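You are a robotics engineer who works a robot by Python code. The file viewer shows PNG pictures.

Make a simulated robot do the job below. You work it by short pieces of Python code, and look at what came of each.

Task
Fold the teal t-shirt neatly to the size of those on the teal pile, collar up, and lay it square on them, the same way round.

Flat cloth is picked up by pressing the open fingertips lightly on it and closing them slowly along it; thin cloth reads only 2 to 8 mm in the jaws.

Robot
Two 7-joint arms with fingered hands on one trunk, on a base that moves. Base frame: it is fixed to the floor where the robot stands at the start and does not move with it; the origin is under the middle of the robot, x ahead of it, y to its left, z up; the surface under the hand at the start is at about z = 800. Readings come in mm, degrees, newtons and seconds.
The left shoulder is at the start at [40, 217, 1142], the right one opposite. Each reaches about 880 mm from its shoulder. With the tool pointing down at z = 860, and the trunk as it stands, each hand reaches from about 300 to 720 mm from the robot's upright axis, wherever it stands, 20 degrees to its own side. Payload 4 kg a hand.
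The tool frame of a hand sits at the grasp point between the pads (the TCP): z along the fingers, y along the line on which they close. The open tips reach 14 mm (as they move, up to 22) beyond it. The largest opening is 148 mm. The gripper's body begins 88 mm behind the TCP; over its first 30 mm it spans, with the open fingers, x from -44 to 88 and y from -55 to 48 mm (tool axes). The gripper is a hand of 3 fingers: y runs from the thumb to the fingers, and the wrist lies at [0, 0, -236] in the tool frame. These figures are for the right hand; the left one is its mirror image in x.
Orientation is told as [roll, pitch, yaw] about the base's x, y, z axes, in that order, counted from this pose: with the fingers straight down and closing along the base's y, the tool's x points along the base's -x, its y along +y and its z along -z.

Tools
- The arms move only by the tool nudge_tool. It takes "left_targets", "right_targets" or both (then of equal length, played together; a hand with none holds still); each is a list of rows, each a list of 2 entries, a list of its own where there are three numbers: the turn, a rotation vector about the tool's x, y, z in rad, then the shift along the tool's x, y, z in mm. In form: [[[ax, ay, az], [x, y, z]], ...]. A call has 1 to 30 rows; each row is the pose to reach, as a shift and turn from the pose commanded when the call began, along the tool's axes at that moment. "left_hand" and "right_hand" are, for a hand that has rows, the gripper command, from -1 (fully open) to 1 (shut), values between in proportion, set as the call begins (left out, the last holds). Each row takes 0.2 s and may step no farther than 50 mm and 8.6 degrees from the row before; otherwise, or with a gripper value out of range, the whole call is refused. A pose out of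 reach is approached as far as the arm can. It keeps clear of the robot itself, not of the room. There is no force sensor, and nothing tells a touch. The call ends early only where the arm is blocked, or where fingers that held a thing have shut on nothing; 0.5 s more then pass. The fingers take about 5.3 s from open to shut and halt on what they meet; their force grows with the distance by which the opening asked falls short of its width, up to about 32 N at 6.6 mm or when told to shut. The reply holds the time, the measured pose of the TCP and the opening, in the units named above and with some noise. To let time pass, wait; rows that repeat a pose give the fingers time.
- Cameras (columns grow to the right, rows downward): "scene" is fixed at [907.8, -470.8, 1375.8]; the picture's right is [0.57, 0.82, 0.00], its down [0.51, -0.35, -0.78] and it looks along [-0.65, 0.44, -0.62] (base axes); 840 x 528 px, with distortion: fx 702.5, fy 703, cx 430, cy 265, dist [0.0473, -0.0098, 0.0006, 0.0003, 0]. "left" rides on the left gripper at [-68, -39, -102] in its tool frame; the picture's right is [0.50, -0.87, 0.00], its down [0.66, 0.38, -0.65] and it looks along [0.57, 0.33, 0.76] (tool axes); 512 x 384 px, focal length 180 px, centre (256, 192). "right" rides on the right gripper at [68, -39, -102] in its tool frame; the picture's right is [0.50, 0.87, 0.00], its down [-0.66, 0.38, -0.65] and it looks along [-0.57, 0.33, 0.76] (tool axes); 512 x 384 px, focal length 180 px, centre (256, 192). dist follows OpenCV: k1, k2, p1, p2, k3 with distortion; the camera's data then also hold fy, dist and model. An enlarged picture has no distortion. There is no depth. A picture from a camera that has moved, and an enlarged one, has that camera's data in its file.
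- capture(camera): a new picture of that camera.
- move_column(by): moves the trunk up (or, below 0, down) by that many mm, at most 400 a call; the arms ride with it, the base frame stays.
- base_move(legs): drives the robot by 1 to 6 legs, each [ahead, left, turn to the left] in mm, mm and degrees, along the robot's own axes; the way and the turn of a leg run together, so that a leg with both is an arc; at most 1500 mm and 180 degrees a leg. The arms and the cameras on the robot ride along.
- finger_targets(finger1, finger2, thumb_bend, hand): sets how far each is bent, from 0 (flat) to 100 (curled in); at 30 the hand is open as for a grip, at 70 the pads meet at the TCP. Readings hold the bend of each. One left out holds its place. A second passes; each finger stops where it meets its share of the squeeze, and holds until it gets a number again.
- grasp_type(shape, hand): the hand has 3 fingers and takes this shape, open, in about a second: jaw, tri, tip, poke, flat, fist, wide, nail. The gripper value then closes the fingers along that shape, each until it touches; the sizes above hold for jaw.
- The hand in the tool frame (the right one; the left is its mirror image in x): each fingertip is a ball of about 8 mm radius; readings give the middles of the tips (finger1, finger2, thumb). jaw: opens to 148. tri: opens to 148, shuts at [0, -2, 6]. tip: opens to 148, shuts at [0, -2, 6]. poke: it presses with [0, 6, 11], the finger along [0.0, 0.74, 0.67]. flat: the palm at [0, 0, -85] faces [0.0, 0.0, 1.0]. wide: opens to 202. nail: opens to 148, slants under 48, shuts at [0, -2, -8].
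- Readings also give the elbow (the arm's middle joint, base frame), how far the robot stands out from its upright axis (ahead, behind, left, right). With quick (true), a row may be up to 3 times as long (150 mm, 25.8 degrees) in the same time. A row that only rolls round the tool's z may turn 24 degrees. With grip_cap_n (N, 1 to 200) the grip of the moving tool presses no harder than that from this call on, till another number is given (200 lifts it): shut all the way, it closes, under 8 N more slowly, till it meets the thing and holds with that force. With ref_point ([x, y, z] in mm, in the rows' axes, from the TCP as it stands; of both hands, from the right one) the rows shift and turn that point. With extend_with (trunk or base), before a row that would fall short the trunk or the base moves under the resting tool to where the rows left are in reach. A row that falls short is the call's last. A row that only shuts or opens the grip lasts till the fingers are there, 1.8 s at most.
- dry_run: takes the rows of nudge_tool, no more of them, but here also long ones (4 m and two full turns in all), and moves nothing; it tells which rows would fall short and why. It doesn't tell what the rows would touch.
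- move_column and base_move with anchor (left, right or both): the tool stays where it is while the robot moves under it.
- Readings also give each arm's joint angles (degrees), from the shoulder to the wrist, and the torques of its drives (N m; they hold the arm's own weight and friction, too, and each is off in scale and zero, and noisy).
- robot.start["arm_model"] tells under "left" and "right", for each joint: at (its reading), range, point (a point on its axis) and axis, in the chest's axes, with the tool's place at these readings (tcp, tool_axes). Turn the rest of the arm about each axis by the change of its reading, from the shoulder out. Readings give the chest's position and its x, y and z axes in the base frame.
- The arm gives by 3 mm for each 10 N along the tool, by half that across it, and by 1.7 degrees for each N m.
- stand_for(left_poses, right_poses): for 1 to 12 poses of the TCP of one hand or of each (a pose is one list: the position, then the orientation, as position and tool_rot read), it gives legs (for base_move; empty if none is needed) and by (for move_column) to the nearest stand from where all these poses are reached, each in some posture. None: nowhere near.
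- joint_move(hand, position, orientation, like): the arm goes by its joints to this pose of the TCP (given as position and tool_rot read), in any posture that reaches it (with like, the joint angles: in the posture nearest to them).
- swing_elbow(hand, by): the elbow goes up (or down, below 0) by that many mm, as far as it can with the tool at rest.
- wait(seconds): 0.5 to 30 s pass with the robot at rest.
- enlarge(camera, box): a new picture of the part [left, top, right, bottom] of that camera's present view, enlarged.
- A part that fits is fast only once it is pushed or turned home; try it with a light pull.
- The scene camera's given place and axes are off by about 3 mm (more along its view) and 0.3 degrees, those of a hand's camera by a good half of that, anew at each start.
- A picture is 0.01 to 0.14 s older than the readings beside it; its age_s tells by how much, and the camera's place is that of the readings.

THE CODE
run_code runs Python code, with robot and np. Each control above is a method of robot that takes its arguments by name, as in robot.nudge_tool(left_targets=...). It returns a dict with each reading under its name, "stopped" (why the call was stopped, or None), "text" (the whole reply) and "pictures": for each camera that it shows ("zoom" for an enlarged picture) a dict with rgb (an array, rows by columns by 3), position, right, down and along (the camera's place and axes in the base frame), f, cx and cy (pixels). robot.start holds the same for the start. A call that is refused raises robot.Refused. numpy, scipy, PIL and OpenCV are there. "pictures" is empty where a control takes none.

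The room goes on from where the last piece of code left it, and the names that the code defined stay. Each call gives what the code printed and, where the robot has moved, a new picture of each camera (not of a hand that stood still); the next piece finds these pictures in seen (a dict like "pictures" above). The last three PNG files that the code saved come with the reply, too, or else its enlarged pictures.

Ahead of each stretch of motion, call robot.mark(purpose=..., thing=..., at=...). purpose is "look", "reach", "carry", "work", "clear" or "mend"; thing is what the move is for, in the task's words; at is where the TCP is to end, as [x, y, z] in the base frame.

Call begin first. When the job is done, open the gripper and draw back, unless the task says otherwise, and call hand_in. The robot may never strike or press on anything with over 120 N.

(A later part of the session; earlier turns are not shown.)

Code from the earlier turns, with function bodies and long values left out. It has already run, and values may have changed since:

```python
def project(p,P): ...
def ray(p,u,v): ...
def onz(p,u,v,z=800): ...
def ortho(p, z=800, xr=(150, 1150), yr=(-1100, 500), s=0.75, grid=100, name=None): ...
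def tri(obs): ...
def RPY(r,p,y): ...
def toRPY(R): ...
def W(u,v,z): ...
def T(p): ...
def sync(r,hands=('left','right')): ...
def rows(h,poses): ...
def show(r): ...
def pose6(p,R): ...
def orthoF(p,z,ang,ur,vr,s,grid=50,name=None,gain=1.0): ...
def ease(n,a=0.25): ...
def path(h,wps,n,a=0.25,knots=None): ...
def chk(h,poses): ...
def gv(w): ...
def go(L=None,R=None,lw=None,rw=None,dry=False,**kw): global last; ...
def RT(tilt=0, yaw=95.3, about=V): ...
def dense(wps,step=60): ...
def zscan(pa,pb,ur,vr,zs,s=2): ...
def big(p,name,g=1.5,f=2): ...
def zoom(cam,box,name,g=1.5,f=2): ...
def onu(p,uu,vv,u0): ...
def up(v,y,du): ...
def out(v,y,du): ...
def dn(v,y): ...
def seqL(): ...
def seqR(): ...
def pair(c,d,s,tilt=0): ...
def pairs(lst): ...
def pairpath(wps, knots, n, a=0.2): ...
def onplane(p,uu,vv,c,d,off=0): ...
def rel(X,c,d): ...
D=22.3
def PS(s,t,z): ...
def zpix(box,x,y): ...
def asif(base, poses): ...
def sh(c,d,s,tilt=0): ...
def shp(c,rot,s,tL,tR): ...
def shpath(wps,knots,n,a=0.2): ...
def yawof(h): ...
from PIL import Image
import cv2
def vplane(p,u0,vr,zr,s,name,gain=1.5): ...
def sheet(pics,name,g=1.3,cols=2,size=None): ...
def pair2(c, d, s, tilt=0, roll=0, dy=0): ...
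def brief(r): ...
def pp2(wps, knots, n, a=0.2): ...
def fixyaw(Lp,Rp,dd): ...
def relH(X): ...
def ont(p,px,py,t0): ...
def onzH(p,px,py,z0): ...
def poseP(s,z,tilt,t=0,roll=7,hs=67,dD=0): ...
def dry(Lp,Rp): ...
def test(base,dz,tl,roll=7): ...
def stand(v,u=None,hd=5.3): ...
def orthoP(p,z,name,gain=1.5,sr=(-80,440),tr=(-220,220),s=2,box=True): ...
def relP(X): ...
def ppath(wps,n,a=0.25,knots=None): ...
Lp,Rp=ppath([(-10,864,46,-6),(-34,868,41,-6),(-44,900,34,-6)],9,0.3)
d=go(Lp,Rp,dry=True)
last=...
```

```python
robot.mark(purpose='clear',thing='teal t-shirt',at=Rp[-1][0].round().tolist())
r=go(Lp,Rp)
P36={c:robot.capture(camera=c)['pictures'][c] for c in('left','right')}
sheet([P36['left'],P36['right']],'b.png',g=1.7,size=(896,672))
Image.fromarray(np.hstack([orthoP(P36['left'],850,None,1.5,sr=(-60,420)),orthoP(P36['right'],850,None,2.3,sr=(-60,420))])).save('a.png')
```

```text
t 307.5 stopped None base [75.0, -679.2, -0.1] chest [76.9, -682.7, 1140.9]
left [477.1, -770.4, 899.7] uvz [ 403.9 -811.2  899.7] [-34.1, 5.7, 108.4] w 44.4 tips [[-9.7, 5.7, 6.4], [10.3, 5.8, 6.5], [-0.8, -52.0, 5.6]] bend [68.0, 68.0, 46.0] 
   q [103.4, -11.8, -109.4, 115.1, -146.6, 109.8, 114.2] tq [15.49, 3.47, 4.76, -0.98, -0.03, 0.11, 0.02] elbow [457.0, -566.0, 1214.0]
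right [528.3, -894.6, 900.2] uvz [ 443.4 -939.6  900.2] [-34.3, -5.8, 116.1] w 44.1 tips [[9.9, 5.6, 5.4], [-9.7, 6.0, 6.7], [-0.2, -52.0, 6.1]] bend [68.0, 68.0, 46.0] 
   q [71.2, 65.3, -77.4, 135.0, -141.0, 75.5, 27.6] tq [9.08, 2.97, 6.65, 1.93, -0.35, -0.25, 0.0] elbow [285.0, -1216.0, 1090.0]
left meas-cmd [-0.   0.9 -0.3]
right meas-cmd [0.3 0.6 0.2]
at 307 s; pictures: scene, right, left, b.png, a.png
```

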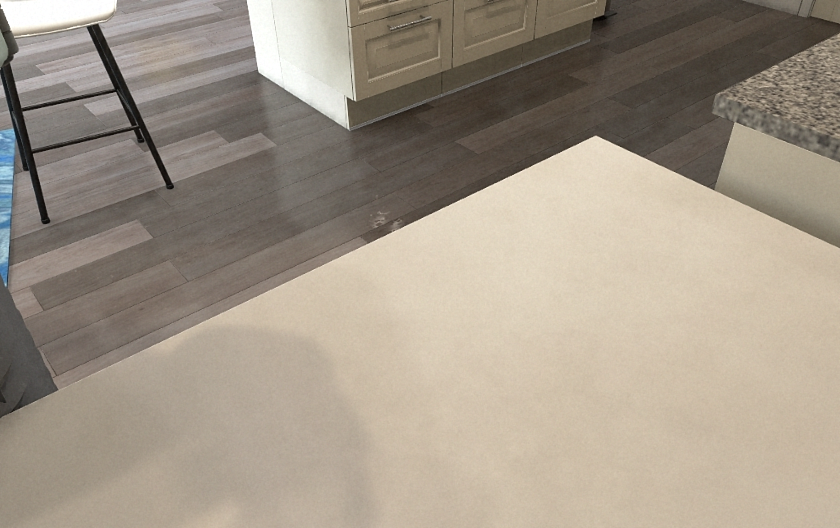

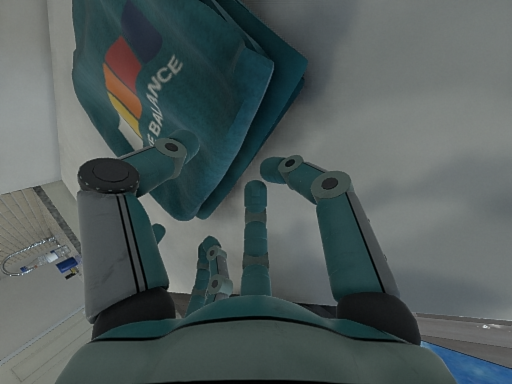

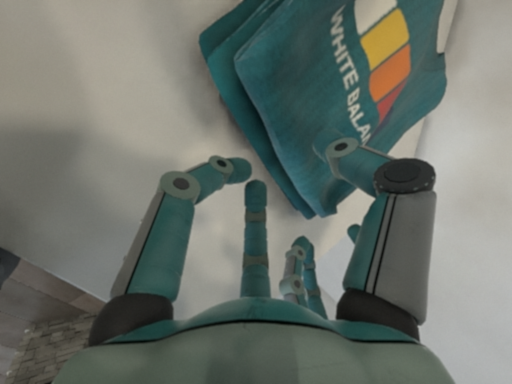

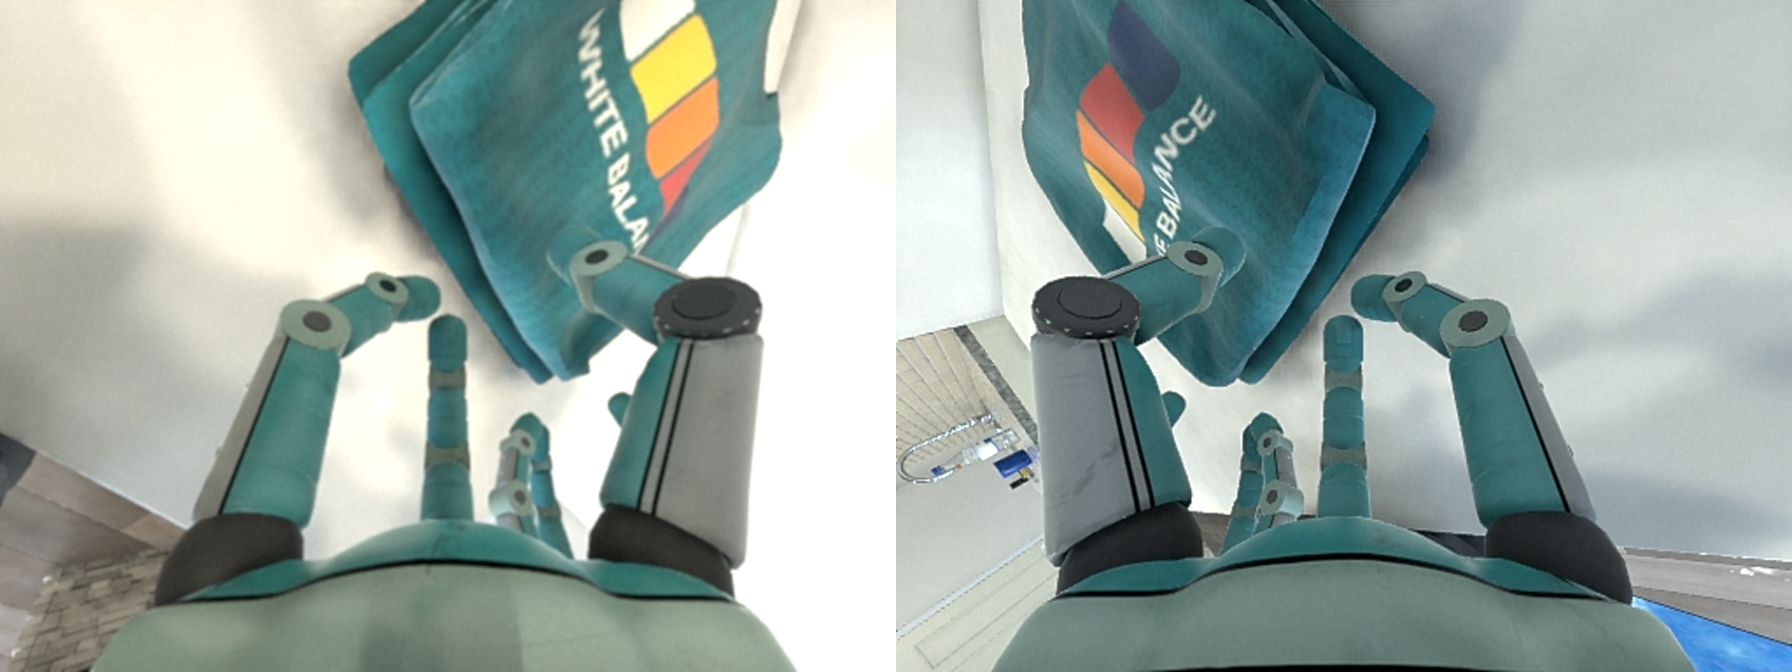

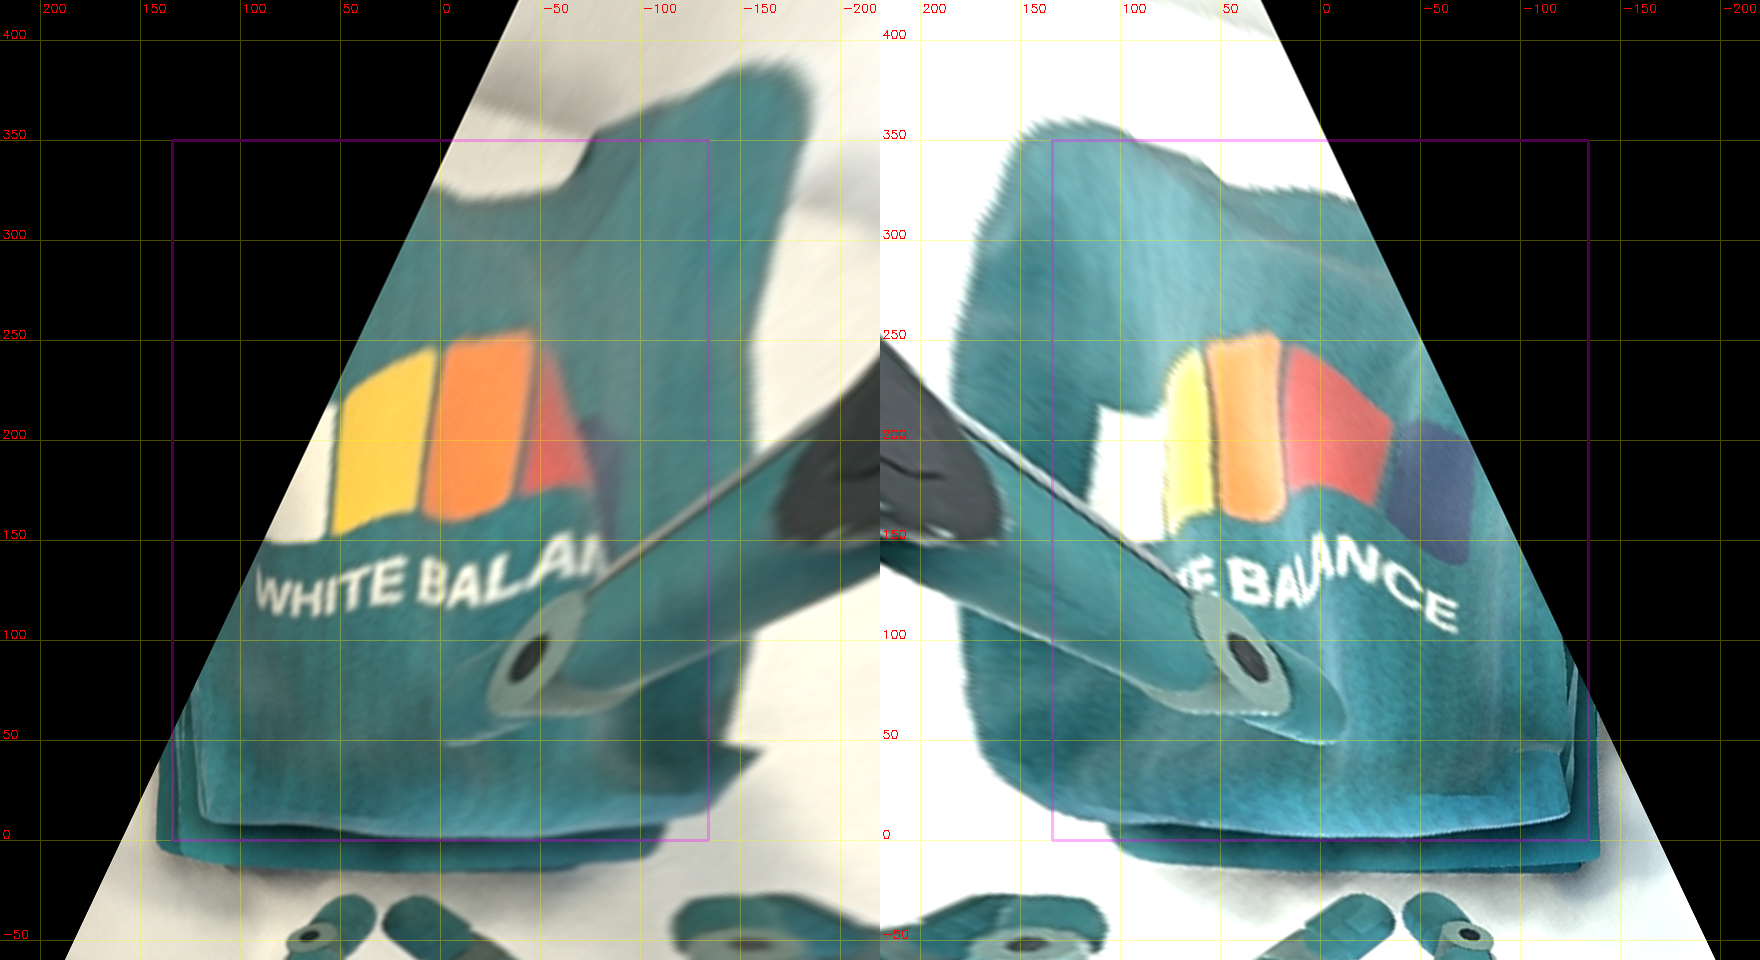

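```python
q=[pair2(PS(-38,-6,975),D,95,26,7,4),pair2(PS(60,-4,1110),D,125,24,5,10)]
n=18
Lp=path('left',[x for x,y in q],n,0.25,[0,0.35,1]); Rp=path('right',[y for x,y in q],n,0.25,[0,0.35,1])
d=go(Lp,Rp,dry=True)
if 'every row is in reach' in d['text']:
    robot.mark(purpose='clear',thing='teal t-shirt',at=Rp[-1][0].round().tolist())
    r=go(Lp,Rp,lw=148,rw=148)
    P37={c:robot.capture(camera=c)['pictures'][c] for c in('left','right')}
    sheet([P37['left'],P37['right']],'b.png',g=1.6,size=(896,672))
    Image.fromarray(np.hstack([orthoP(P37['left'],858,None,1.4,sr=(-60,420)),orthoP(P37['right'],858,None,2.0,sr=(-60,420))])).save('a.png')
    print([relP(P37[c]['position']) for c in P37])
```

```text
{'left': (np.float64(20.9), np.float64(1.8)), 'right': (np.float64(20.6), np.float64(1.8))}
every row is in reach
left fingertips at the last pose, as now bent (base frame): [[546.0, -666.0, 1102.0], [550.0, -685.0, 1102.0], [600.0, -665.0, 1126.0]]
right fingertips at the last pose, as now bent (base frame): [[649.0, -916.0, 1102.0], [638.0, -899.0, 1102.0], [687.0, -879.0, 1126.0]]
t 311.6 stopped None base [75.0, -679.2, -0.1] chest [77.7, -681.6, 1141.0]
left [550.8, -675.6, 1109.5] uvz [ 486.  -723.6 1109.5] [-24.6, 0.6, 101.1] w 147.1 tips [[-71.2, 40.8, 6.0], [70.9, 41.4, 5.4], [-0.3, -81.8, 5.4]] bend [30.0, 30.0, 30.0] 
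   q [122.6, 12.6, -94.7, 104.8, -117.8, 108.3, 67.2] tq [17.39, 2.41, 5.31, -2.63, -0.21, -0.09, 0.04] elbow [420.0, -413.0, 1335.0]
right [646.1, -906.7, 1110.4] uvz [ 559.6 -962.5 1110.4] [-24.4, -0.3, 123.5] w 147.9 tips [[71.7, 40.3, 5.0], [-71.4, 41.5, 6.1], [-0.3, -81.5, 6.1]] bend [30.0, 30.0, 30.0] 
   q [105.3, 46.2, -78.5, 93.6, -118.2, 106.7, -17.7] tq [12.43, -2.01, 7.92, 0.81, 0.0, -0.25, 0.03] elbow [375.0, -1140.0, 1220.0]
left meas-cmd [ 0.2  0.7 -0.5]
right meas-cmd [0.6 0.9 0.4]
[array([  66.8,  190.7, 1218.6]), array([  67.2, -196.1, 1219.3])]
at 312 s; pictures: scene, right, left, b.png, a.png
```

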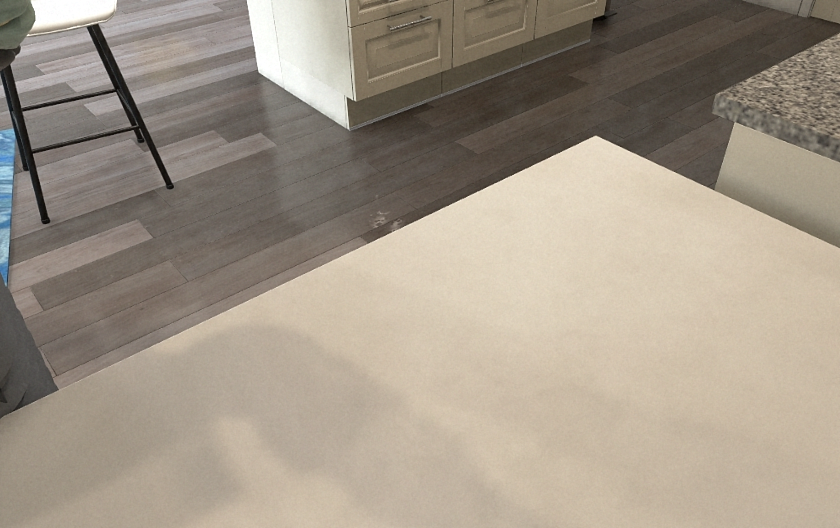

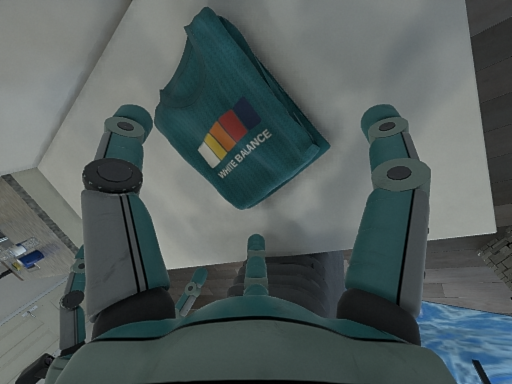

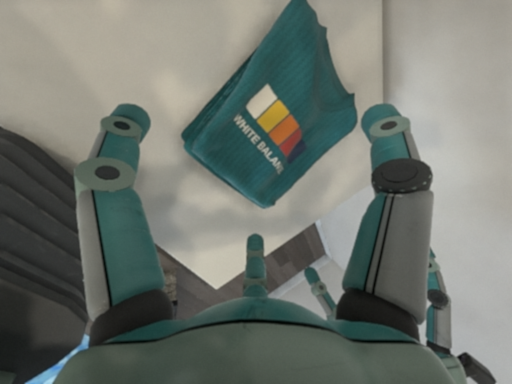

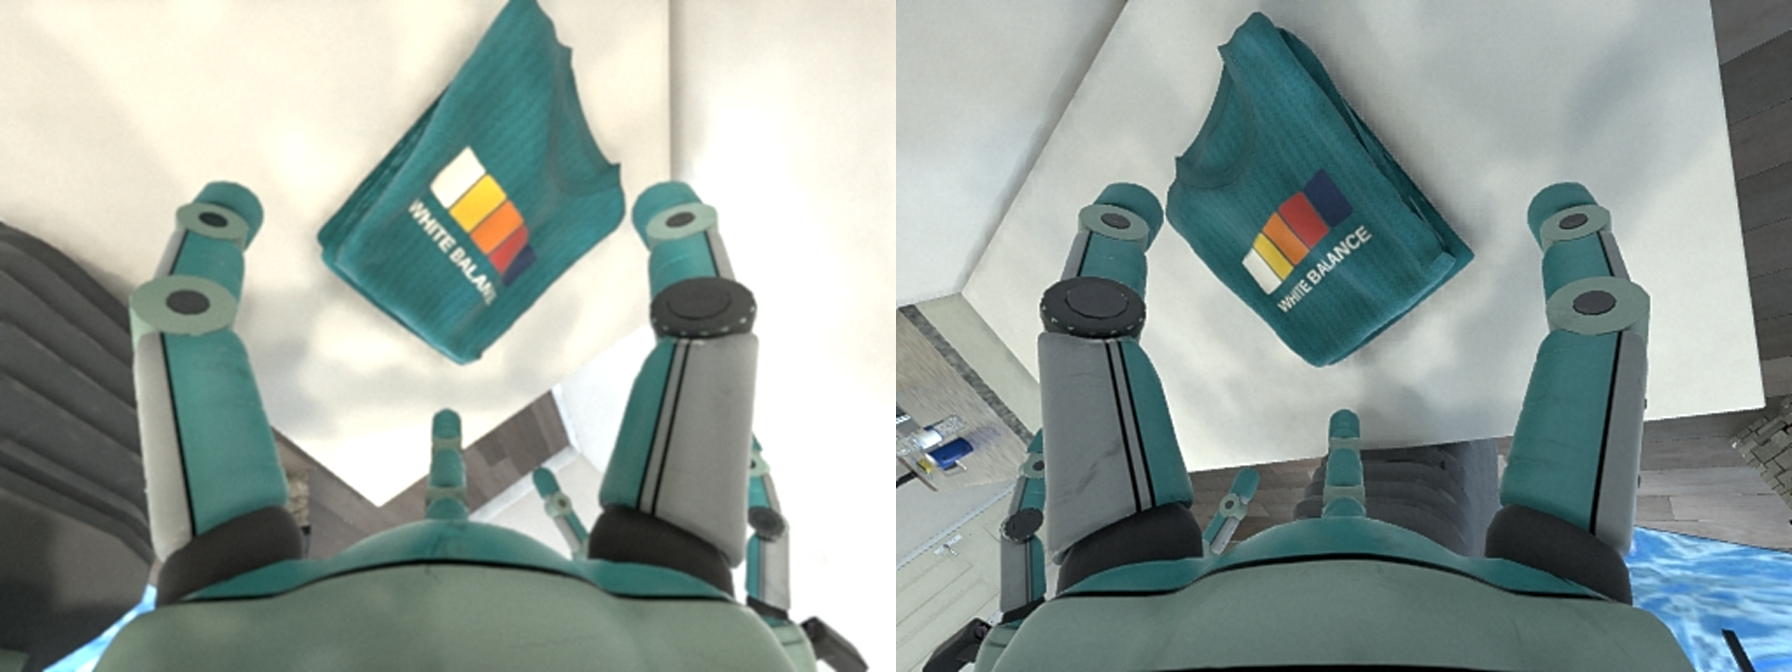

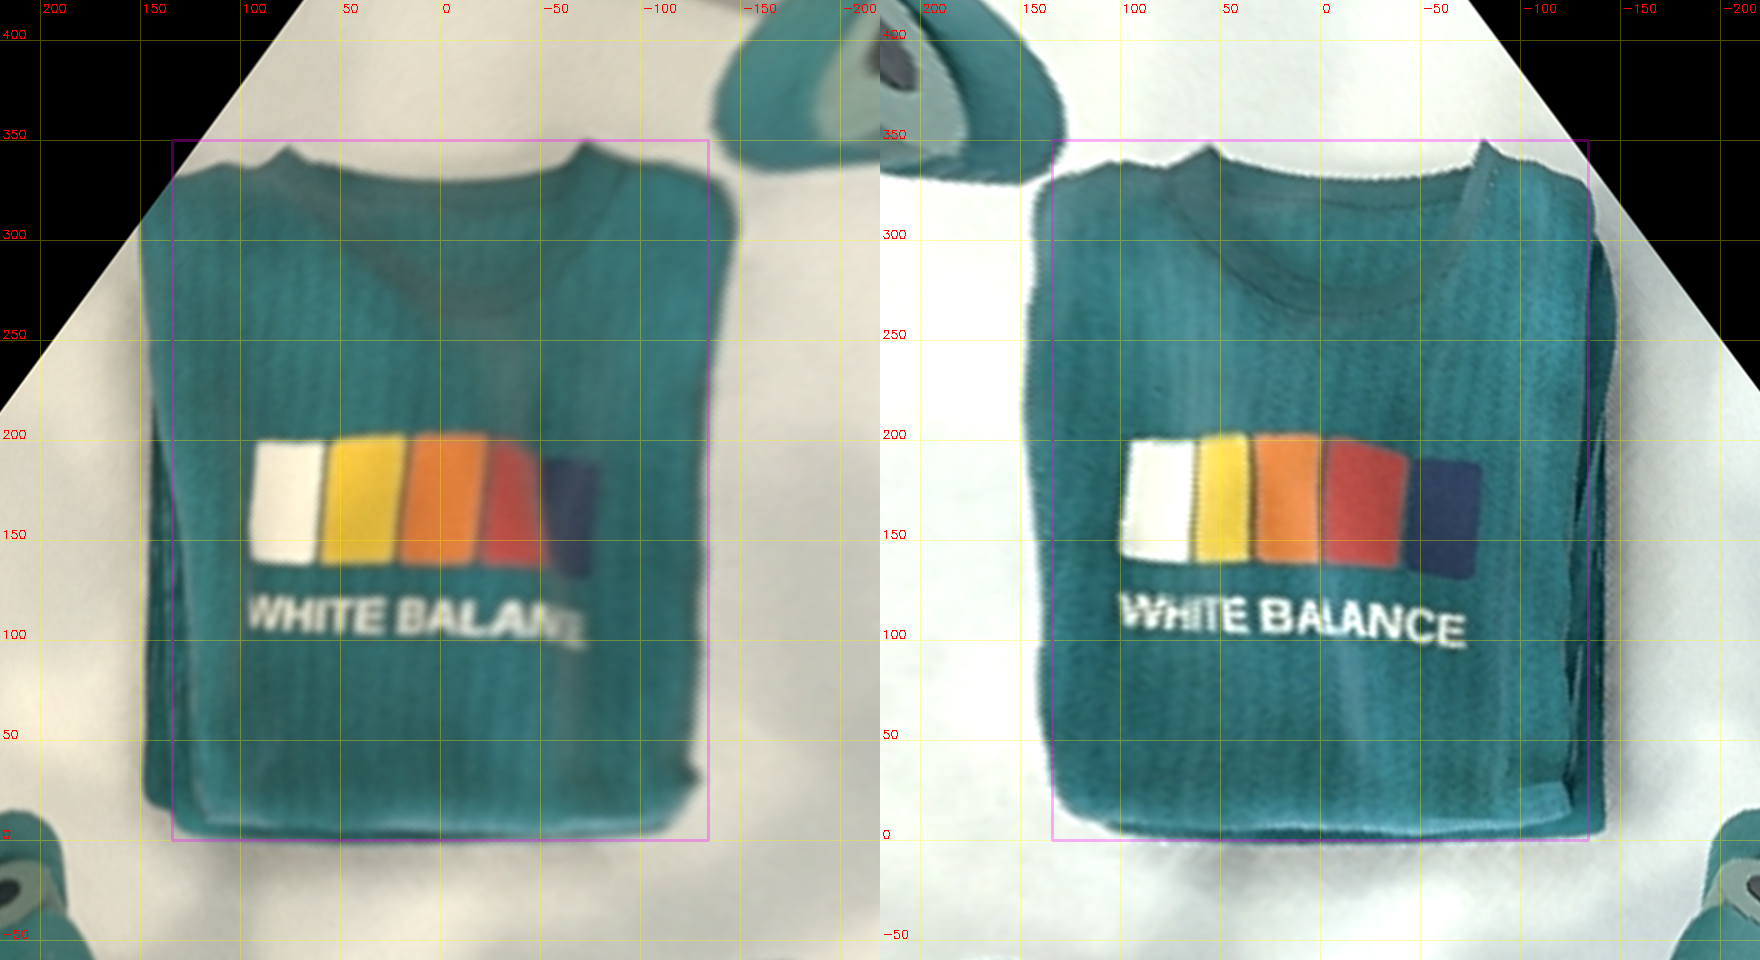

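```python
zl=robot.enlarge(camera='left',box=[130,0,410,210])['pictures']['zoom']; zr=robot.enlarge(camera='right',box=[100,0,390,218])['pictures']['zoom']
big(zl,'l.png',1.5,2); big(zr,'r.png',2.0,2)
Image.fromarray(np.hstack([orthoP(zl,858,None,1.5,sr=(-40,400)),orthoP(zr,858,None,2.1,sr=(-40,400))])).save('a.png')
cl=relP(P37['left']['position']); cr=relP(P37['right']['position'])
def st(pl_,pr_,z0=858):
    # (t,s) of one feature in the left and right top views
    k=(cl[1]-cr[1])/((cl[1]-pl_[0])+(pr_[0]-cr[1]))
    return np.round([cl[0]+k*((pl_[1]+pr_[1])/2-cl[0]),cl[1]+k*(pl_[0]-cl[1]),cl[2]+k*(z0-cl[2])])
for nm,a_,b_ in [('left tip',(76,347),(55,348)),('right tip',(-73,350),(-82,350)),('white TL',(92,199),(95,200)),('yel/or top',(16,203),(35,203)),('or/red top',(-24,203),(-1,203)),('or/red bot',(-18,138),(0,139)),('navy TR',(-79,190),(-80,189))]: print(nm,'s,t,z',st(a_,b_))
```

```text
left tip s,t,z [364.  69. 837.]
right tip s,t,z [357. -79. 849.]
white TL s,t,z [198.  93. 861.]
yel/or top s,t,z [197.  24. 875.]
or/red top s,t,z [195. -12. 878.]
or/red bot s,t,z [135.  -9. 874.]
navy TR s,t,z [190. -80. 857.]
at 312 s; pictures: l.png, r.png, a.png
```

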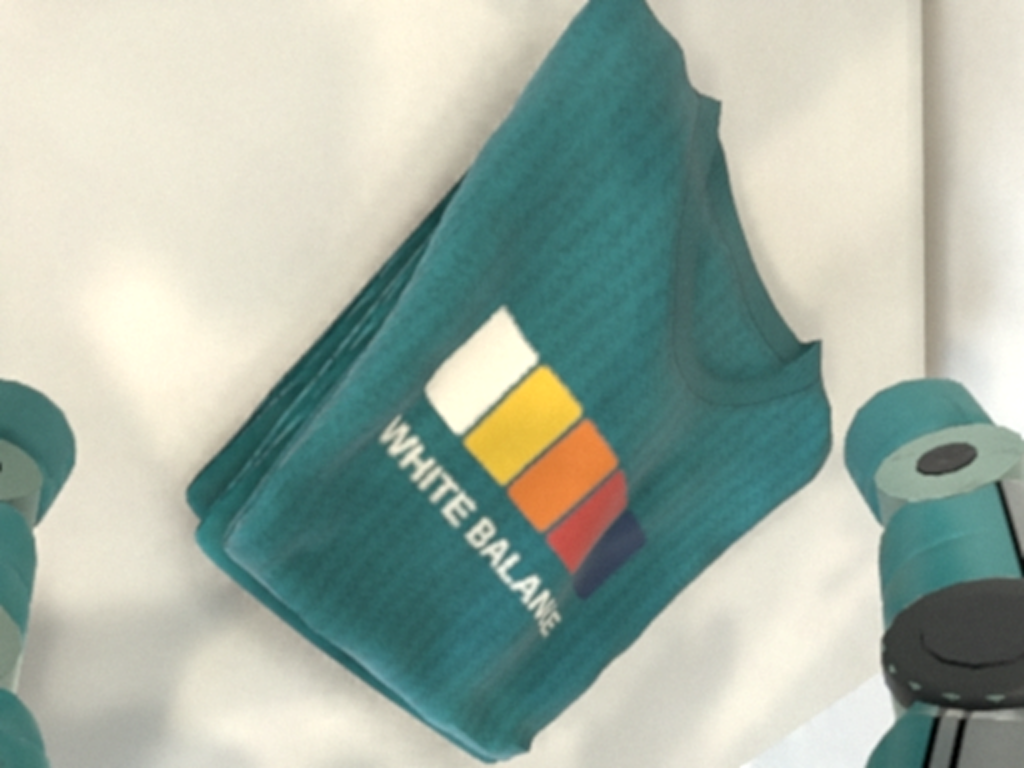

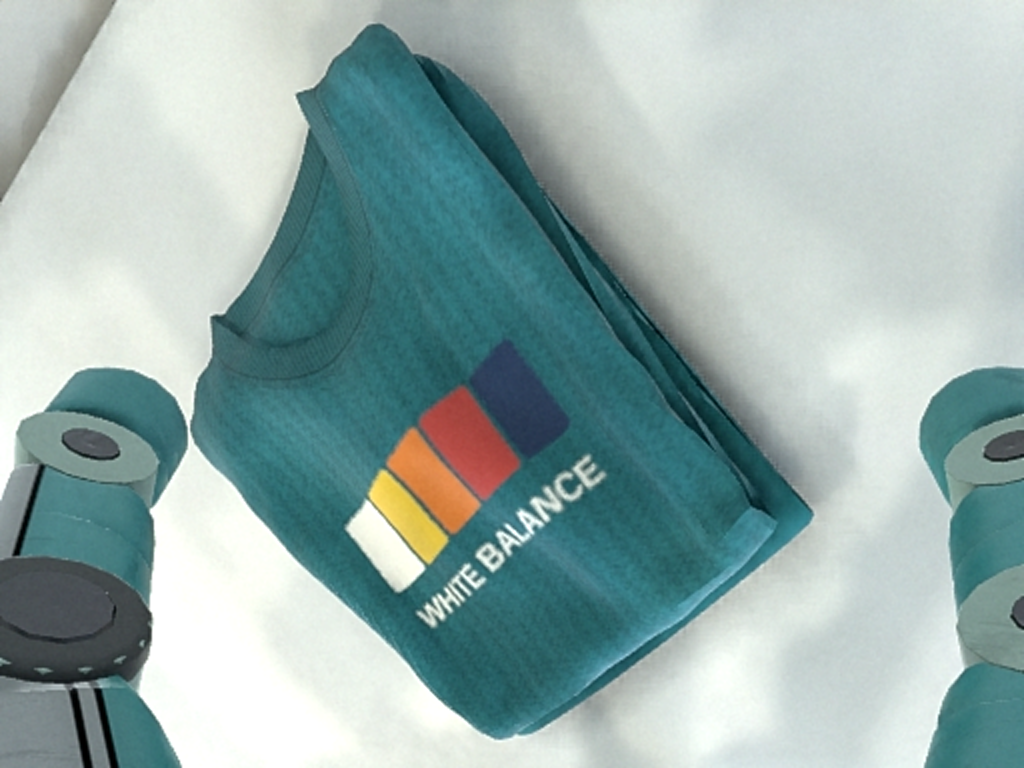

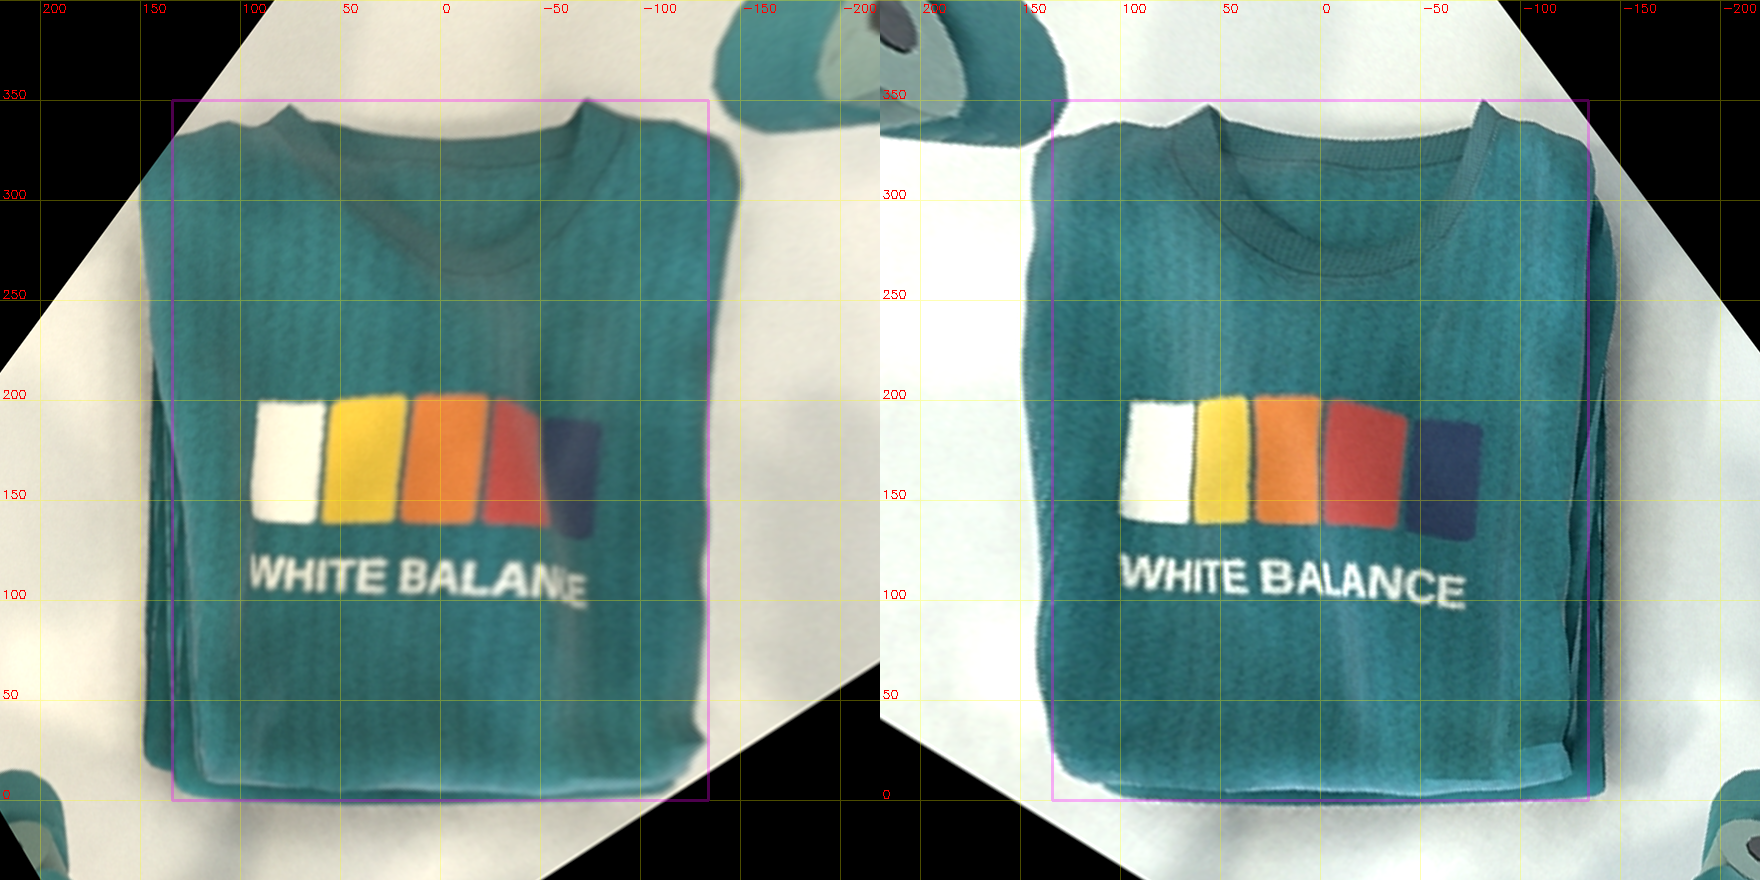

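```python
import time
time.sleep(2)
P38={c:robot.capture(camera=c)['pictures'][c] for c in('left','right')}
ims=[]
for c,g in(('left',1.4),('right',2.0)):
    A=orthoP(P37[c],858,None,g,sr=(-40,400),box=False); B=orthoP(P38[c],858,None,g,sr=(-40,400),box=False)
    ga=cv2.GaussianBlur(cv2.cvtColor(A,cv2.COLOR_RGB2GRAY),(0,0),2).astype('f4'); gb=cv2.GaussianBlur(cv2.cvtColor(B,cv2.COLOR_RGB2GRAY),(0,0),2).astype('f4')
    print(c,'shift mm',np.round(np.array(cv2.phaseCorrelate(ga[150:800,180:700],gb[150:800,180:700])[0])/2,2),'mean diff',np.abs(ga-gb)[60:820,130:750].mean().round(2))
    ims.append(B)
Image.fromarray(np.hstack(ims)).save('a.png')
print(last['left_width'],last['right_width'],relP(last['left_position']),relP(last['right_position']))
```

```text
left shift mm [-0.    0.25] mean diff 4.66
right shift mm [0.   0.24] mean diff 2.06
147.1 147.9 [  60.4  121.6 1109.5] [  60.9 -128.4 1110.4]
at 312 s; pictures: a.png
```

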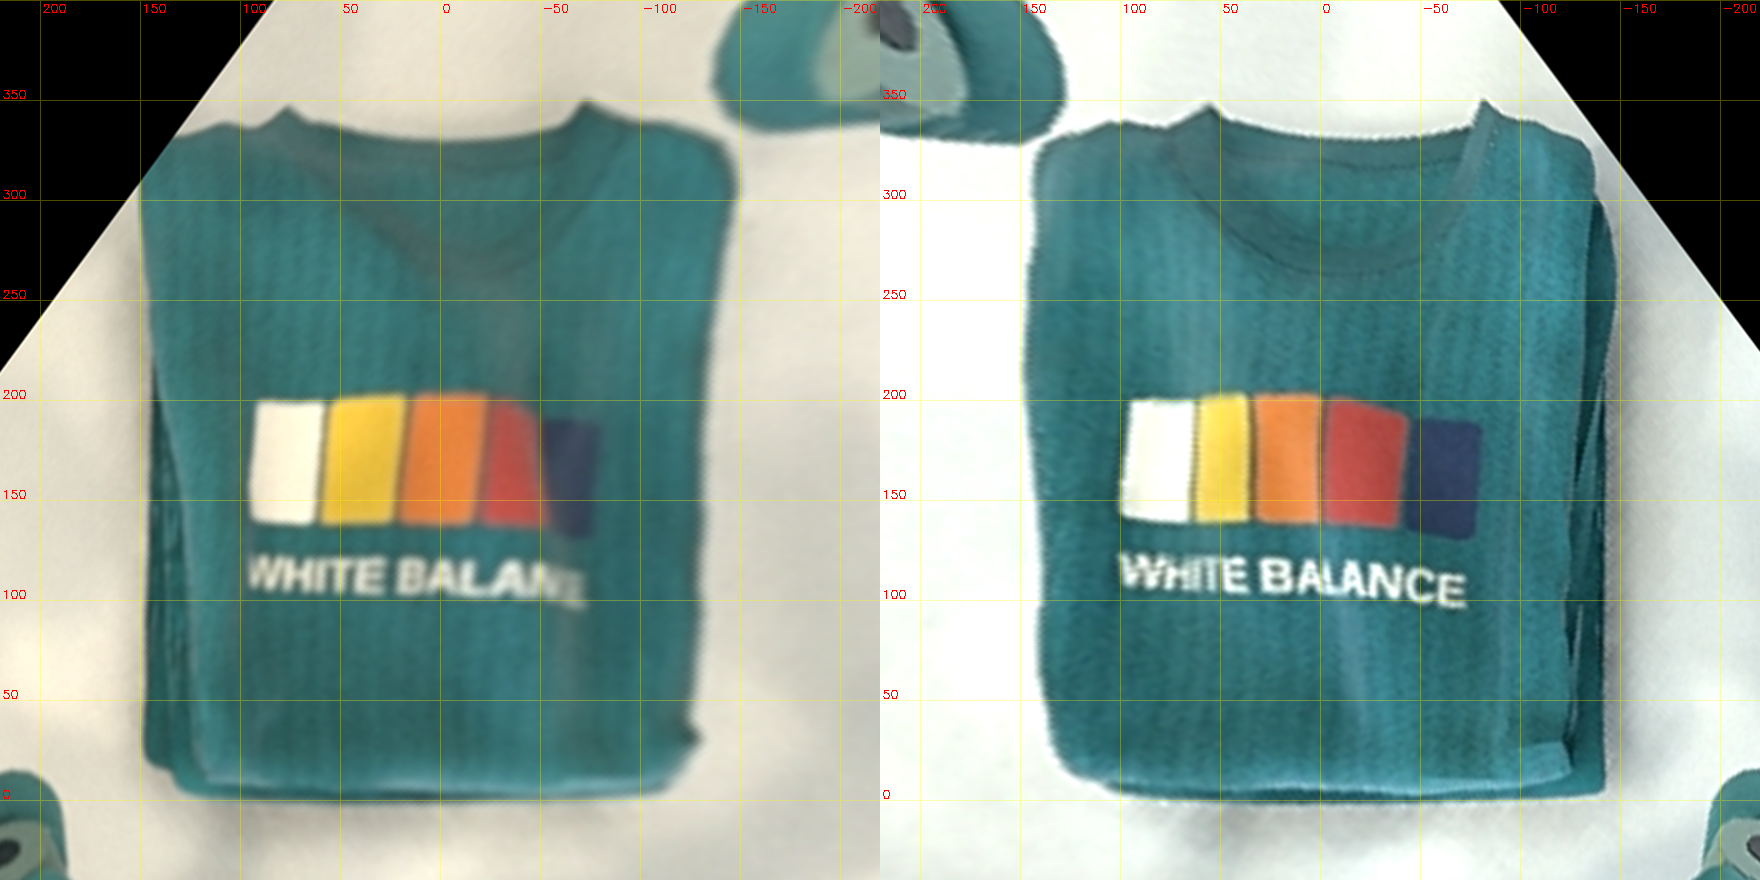

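Request:
hand_in()

```text
Handed in.
```

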